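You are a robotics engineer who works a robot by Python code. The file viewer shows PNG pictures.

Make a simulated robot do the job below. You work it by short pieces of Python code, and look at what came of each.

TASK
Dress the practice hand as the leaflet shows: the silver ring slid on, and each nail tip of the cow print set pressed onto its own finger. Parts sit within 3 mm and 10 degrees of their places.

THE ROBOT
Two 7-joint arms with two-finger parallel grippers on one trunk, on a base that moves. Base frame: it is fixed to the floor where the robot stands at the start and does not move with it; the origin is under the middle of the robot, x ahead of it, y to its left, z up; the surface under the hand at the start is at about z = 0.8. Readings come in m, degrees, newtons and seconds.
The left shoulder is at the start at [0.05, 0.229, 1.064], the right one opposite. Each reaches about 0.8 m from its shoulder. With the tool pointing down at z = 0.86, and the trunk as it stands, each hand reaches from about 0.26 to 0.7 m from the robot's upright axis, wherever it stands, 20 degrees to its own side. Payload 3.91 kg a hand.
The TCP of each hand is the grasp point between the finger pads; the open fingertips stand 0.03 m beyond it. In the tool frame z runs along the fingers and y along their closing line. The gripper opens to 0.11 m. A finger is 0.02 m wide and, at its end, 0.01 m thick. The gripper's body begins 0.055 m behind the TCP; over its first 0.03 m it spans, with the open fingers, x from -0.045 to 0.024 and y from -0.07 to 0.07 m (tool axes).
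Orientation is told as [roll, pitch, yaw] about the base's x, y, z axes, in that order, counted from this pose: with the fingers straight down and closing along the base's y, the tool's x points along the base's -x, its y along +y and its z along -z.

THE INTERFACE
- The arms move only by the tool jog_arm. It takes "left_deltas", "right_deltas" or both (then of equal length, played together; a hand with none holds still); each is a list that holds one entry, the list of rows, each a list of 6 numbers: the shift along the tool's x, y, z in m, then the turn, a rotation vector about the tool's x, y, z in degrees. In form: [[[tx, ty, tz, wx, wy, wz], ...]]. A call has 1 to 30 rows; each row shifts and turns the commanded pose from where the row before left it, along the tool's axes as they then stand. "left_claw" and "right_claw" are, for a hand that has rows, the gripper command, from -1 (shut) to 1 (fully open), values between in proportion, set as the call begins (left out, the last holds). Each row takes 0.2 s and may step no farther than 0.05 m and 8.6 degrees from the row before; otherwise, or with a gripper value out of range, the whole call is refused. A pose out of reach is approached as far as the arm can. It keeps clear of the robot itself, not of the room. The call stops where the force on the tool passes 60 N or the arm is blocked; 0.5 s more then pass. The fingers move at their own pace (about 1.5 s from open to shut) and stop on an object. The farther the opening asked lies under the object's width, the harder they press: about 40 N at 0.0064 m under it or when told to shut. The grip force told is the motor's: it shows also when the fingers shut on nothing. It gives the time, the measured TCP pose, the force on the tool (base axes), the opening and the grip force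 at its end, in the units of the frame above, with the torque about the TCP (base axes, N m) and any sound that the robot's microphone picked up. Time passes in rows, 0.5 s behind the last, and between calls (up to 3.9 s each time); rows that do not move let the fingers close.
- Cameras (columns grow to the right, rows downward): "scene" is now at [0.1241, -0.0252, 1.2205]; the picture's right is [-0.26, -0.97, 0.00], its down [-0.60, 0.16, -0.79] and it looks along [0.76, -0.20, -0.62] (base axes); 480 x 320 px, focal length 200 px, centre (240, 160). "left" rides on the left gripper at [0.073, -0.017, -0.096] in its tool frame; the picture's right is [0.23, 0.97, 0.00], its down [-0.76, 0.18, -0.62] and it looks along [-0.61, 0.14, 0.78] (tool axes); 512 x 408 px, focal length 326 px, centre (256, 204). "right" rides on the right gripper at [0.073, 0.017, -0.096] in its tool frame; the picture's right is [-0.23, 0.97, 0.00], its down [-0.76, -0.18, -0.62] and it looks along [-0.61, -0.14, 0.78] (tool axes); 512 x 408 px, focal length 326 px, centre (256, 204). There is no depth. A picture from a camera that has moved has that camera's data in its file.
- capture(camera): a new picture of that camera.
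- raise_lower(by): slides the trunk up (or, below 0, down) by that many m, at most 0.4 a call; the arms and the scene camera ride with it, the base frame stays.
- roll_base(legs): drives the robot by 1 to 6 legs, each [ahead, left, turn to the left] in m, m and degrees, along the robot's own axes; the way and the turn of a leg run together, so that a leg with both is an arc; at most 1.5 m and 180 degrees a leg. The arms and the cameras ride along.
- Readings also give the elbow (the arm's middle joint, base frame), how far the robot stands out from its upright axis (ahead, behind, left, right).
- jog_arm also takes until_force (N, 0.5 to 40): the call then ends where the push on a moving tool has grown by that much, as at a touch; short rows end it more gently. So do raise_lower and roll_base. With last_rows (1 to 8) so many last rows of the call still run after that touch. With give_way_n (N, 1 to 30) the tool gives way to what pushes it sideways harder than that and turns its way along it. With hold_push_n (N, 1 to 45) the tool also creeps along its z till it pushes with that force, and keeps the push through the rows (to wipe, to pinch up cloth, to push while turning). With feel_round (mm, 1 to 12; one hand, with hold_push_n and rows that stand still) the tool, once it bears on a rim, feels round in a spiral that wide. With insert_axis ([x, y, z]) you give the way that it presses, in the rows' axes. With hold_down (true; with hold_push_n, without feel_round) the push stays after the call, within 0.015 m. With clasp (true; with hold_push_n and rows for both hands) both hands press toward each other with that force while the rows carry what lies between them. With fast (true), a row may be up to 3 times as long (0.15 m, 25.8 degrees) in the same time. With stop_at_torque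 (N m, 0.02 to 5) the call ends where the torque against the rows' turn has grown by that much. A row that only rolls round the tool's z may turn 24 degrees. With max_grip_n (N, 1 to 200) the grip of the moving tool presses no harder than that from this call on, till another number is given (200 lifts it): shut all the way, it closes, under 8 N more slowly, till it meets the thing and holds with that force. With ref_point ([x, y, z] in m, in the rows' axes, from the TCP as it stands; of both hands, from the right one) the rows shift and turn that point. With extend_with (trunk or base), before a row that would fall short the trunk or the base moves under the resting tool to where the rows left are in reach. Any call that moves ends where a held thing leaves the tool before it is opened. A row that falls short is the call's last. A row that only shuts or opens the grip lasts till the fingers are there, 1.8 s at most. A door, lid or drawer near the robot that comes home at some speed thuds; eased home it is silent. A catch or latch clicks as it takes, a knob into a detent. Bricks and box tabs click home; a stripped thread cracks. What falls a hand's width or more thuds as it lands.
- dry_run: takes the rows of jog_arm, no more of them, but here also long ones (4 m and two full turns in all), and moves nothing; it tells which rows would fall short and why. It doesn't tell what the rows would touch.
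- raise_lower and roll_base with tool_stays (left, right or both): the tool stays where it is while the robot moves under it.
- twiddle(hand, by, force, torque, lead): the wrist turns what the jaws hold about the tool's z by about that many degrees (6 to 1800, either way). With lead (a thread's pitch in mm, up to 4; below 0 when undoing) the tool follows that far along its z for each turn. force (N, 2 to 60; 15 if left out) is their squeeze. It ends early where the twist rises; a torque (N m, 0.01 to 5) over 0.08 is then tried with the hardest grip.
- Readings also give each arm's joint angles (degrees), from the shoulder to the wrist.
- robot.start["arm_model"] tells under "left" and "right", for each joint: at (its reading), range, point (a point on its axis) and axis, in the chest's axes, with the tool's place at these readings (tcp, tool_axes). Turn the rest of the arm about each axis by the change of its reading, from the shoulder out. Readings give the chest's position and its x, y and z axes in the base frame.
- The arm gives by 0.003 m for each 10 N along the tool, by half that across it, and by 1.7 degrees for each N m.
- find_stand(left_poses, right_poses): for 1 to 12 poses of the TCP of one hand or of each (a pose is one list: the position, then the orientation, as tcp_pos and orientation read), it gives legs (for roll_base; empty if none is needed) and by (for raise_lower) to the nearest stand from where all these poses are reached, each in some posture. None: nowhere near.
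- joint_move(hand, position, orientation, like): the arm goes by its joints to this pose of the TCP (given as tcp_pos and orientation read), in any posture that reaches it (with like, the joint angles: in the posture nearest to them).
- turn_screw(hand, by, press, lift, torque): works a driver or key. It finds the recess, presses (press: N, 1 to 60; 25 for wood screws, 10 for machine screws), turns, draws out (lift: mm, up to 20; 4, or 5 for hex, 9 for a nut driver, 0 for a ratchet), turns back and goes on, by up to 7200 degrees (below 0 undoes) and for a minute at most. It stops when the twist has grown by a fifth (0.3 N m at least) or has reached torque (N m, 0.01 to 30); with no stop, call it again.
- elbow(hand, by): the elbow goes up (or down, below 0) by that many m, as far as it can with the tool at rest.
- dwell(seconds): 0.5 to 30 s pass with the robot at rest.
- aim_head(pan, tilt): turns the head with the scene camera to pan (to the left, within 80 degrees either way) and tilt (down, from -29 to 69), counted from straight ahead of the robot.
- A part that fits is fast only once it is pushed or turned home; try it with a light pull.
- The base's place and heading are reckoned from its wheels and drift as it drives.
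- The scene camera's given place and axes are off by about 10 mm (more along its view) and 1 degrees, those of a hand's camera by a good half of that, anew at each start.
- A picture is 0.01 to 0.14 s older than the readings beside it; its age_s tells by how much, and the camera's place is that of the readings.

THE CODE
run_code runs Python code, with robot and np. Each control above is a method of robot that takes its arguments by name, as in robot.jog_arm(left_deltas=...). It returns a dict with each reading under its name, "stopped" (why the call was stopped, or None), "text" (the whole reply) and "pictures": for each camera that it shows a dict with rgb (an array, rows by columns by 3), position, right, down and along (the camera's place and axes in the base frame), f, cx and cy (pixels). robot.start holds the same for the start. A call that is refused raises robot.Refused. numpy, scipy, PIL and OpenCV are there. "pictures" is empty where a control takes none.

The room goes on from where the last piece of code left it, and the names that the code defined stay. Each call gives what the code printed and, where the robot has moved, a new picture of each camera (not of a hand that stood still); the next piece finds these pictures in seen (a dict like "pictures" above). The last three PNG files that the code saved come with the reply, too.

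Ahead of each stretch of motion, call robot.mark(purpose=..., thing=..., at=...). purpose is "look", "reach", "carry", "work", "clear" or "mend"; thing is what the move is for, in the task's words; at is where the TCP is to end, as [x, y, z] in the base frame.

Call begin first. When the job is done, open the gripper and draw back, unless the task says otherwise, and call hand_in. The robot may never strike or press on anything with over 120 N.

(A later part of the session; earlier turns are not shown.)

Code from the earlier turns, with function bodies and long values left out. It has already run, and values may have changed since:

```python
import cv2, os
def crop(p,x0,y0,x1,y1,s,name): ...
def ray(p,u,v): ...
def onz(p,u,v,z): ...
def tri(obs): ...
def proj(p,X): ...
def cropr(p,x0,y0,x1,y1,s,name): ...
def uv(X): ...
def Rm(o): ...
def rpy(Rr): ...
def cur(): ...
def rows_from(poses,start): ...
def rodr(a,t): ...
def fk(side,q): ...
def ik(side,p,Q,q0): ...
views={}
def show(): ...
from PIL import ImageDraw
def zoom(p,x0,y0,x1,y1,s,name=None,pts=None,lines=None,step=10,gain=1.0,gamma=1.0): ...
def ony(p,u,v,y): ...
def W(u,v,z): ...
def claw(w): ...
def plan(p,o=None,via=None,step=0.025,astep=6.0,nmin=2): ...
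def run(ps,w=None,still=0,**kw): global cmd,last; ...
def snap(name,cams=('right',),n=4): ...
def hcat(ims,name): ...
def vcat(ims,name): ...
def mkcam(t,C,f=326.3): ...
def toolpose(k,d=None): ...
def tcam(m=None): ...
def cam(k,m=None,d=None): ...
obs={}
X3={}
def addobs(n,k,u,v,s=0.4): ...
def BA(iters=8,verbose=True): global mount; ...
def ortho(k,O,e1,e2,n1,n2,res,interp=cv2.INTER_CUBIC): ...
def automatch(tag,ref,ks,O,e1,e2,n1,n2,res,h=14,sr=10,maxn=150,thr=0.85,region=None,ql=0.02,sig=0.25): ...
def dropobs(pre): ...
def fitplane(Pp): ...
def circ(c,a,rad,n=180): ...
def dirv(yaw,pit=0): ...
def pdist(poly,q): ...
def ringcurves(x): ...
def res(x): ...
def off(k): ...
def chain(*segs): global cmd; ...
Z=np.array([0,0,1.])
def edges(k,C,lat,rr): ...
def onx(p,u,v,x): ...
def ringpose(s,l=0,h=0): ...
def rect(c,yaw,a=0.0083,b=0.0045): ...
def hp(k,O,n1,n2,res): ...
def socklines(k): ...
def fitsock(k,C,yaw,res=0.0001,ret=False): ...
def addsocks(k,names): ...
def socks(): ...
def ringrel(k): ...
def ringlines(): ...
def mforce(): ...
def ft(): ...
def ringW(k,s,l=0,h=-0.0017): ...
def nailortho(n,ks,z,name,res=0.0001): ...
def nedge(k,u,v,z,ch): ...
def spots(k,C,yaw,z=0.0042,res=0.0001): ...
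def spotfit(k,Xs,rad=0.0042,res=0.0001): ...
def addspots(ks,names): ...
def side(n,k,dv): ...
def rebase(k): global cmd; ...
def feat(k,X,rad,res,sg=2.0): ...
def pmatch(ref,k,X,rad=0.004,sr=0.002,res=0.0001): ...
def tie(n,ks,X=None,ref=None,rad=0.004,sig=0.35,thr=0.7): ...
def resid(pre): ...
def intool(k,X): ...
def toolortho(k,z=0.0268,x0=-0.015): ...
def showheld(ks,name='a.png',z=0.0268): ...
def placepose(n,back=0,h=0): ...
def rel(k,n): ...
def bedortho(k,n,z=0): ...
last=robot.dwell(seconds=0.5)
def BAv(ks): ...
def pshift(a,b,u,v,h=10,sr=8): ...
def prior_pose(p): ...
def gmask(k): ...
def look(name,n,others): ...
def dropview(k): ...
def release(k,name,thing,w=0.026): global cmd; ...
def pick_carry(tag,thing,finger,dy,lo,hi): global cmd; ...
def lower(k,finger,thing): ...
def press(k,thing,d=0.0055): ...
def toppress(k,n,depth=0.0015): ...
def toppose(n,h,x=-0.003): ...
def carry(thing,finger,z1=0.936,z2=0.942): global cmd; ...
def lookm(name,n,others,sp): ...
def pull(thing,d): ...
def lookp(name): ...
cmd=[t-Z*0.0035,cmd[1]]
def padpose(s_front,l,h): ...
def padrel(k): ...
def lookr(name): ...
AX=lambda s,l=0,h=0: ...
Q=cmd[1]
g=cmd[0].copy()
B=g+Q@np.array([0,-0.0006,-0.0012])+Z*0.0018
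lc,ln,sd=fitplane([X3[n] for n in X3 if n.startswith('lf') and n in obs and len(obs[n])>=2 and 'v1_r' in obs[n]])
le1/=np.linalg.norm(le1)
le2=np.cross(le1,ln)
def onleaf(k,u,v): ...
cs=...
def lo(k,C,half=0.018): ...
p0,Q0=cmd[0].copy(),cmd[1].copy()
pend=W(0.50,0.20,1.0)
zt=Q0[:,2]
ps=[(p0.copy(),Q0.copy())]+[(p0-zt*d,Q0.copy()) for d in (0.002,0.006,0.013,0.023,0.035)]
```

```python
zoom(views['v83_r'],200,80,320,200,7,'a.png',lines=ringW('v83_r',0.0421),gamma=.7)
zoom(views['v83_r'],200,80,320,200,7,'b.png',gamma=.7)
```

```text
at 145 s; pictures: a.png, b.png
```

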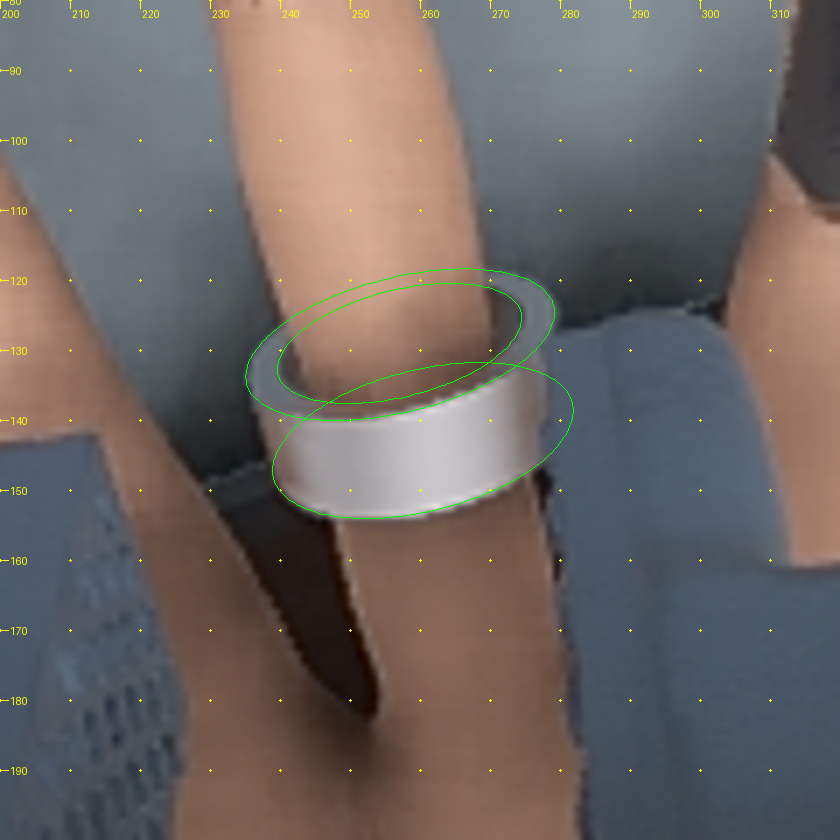

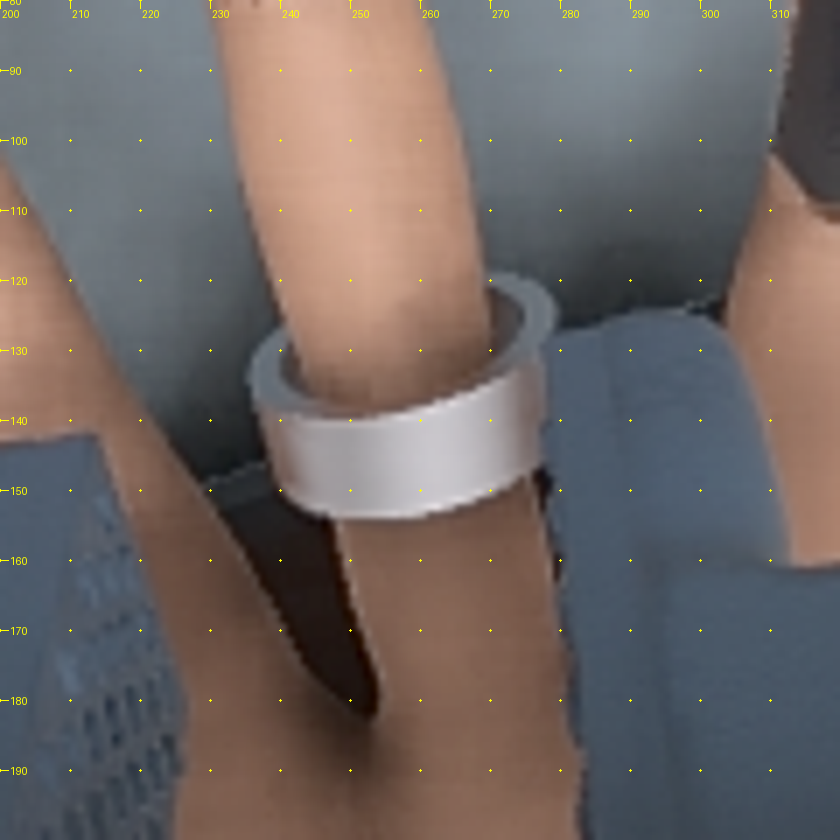

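```python
p0=cmd[0].copy()
ps=plan(pend,[0,0,-30],via=[p0+np.array([0.004,0.005,0.07])],step=0.022)
print([np.round(p,3).tolist() for p,_ in ps])
d=robot.dry_run(right_deltas=[rows_from(ps,cmd)]);print(d['text'][:400])
```

```text
[[0.621, 0.024, 0.934], [0.617, 0.023, 0.953], [0.605, 0.017, 0.972], [0.587, 0.007, 0.986], [0.567, -0.003, 0.994], [0.55, -0.012, 0.998], [0.538, -0.019, 1.0]]
every row is in reach
at 145 s; pictures: scene
```

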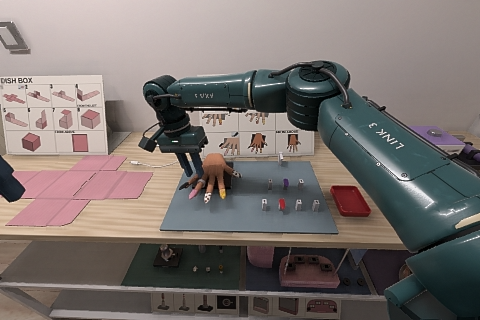

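```python
run(ps,w=0.11)
print(last['stopped'])
snap('v84')
```

```text
t 146.4 stop None pos [0.5382, -0.0194, 1.0002] ori [0.0, -0.1, -30.1] F [-0.4, -0.7, 1.0] T [-0.02, -0.01, 0.01] open 0.1096 0.1 q [114.6, 29.3, -100.0, 94.6, -68.6, 90.8, -86.5] chest [0.0805, 0.0851, 1.0656]
  > right joints allow a turn about the tool's z of: [280.0, -90.0]
cmd [ 0.5382 -0.0188  1.    ] [  0.   0. -30.] err mm [ 0.0111 -0.6193  0.2   ]
None
cam spread [0. 0. 0.] 3.3120404411764706
at 146 s; pictures: scene, right
```

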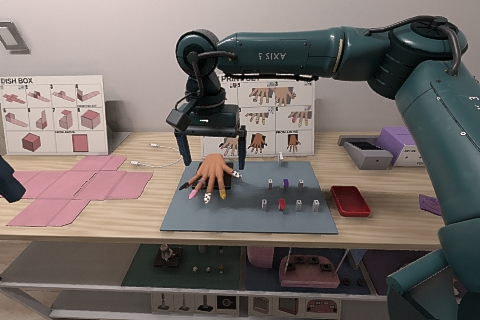

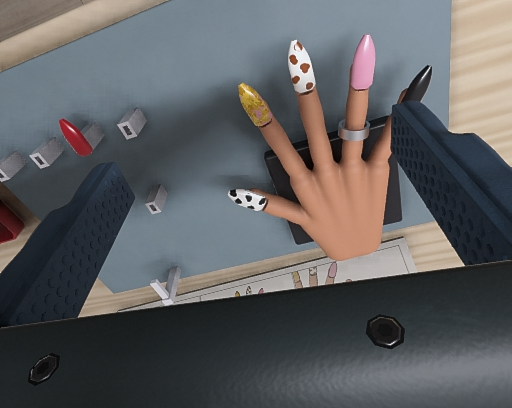

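```python
zoom(views['v84_r'],210,20,450,270,4,'a.png',gamma=.8)
print(sorted(views.keys())[:30])
```

```text
['v0_r', 'v10_r', 'v11_r', 'v12_r', 'v13_r', 'v14_r', 'v15_r', 'v16_r', 'v17_r', 'v18_r', 'v19_r', 'v1_l', 'v1_r', 'v1_s', 'v20_r', 'v21_r', 'v22_r', 'v23_r', 'v24_r', 'v25_r', 'v26_r', 'v27_r', 'v28_r', 'v29_r', 'v2_r', 'v2_s', 'v30_r', 'v31_r', 'v32_r', 'v33_r']
at 146 s; pictures: a.png
```

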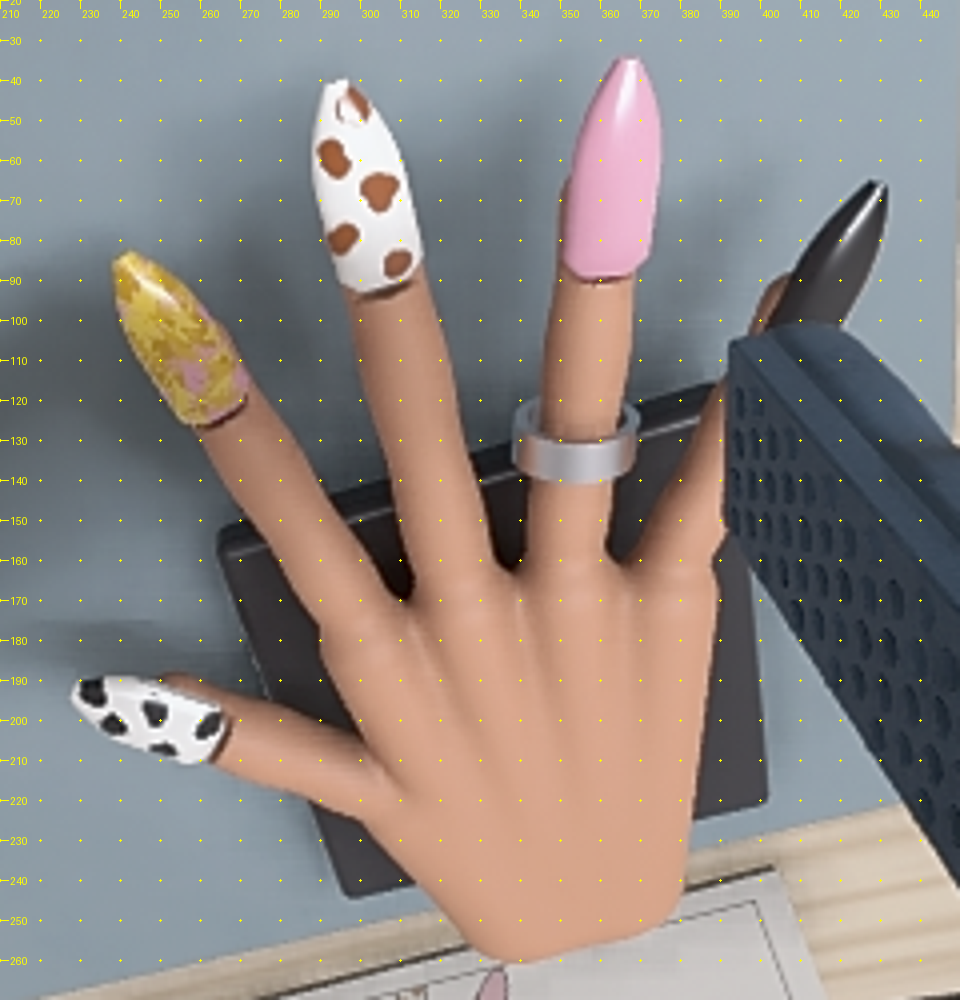

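Request:
hand_in()

```text
Handed in.
```

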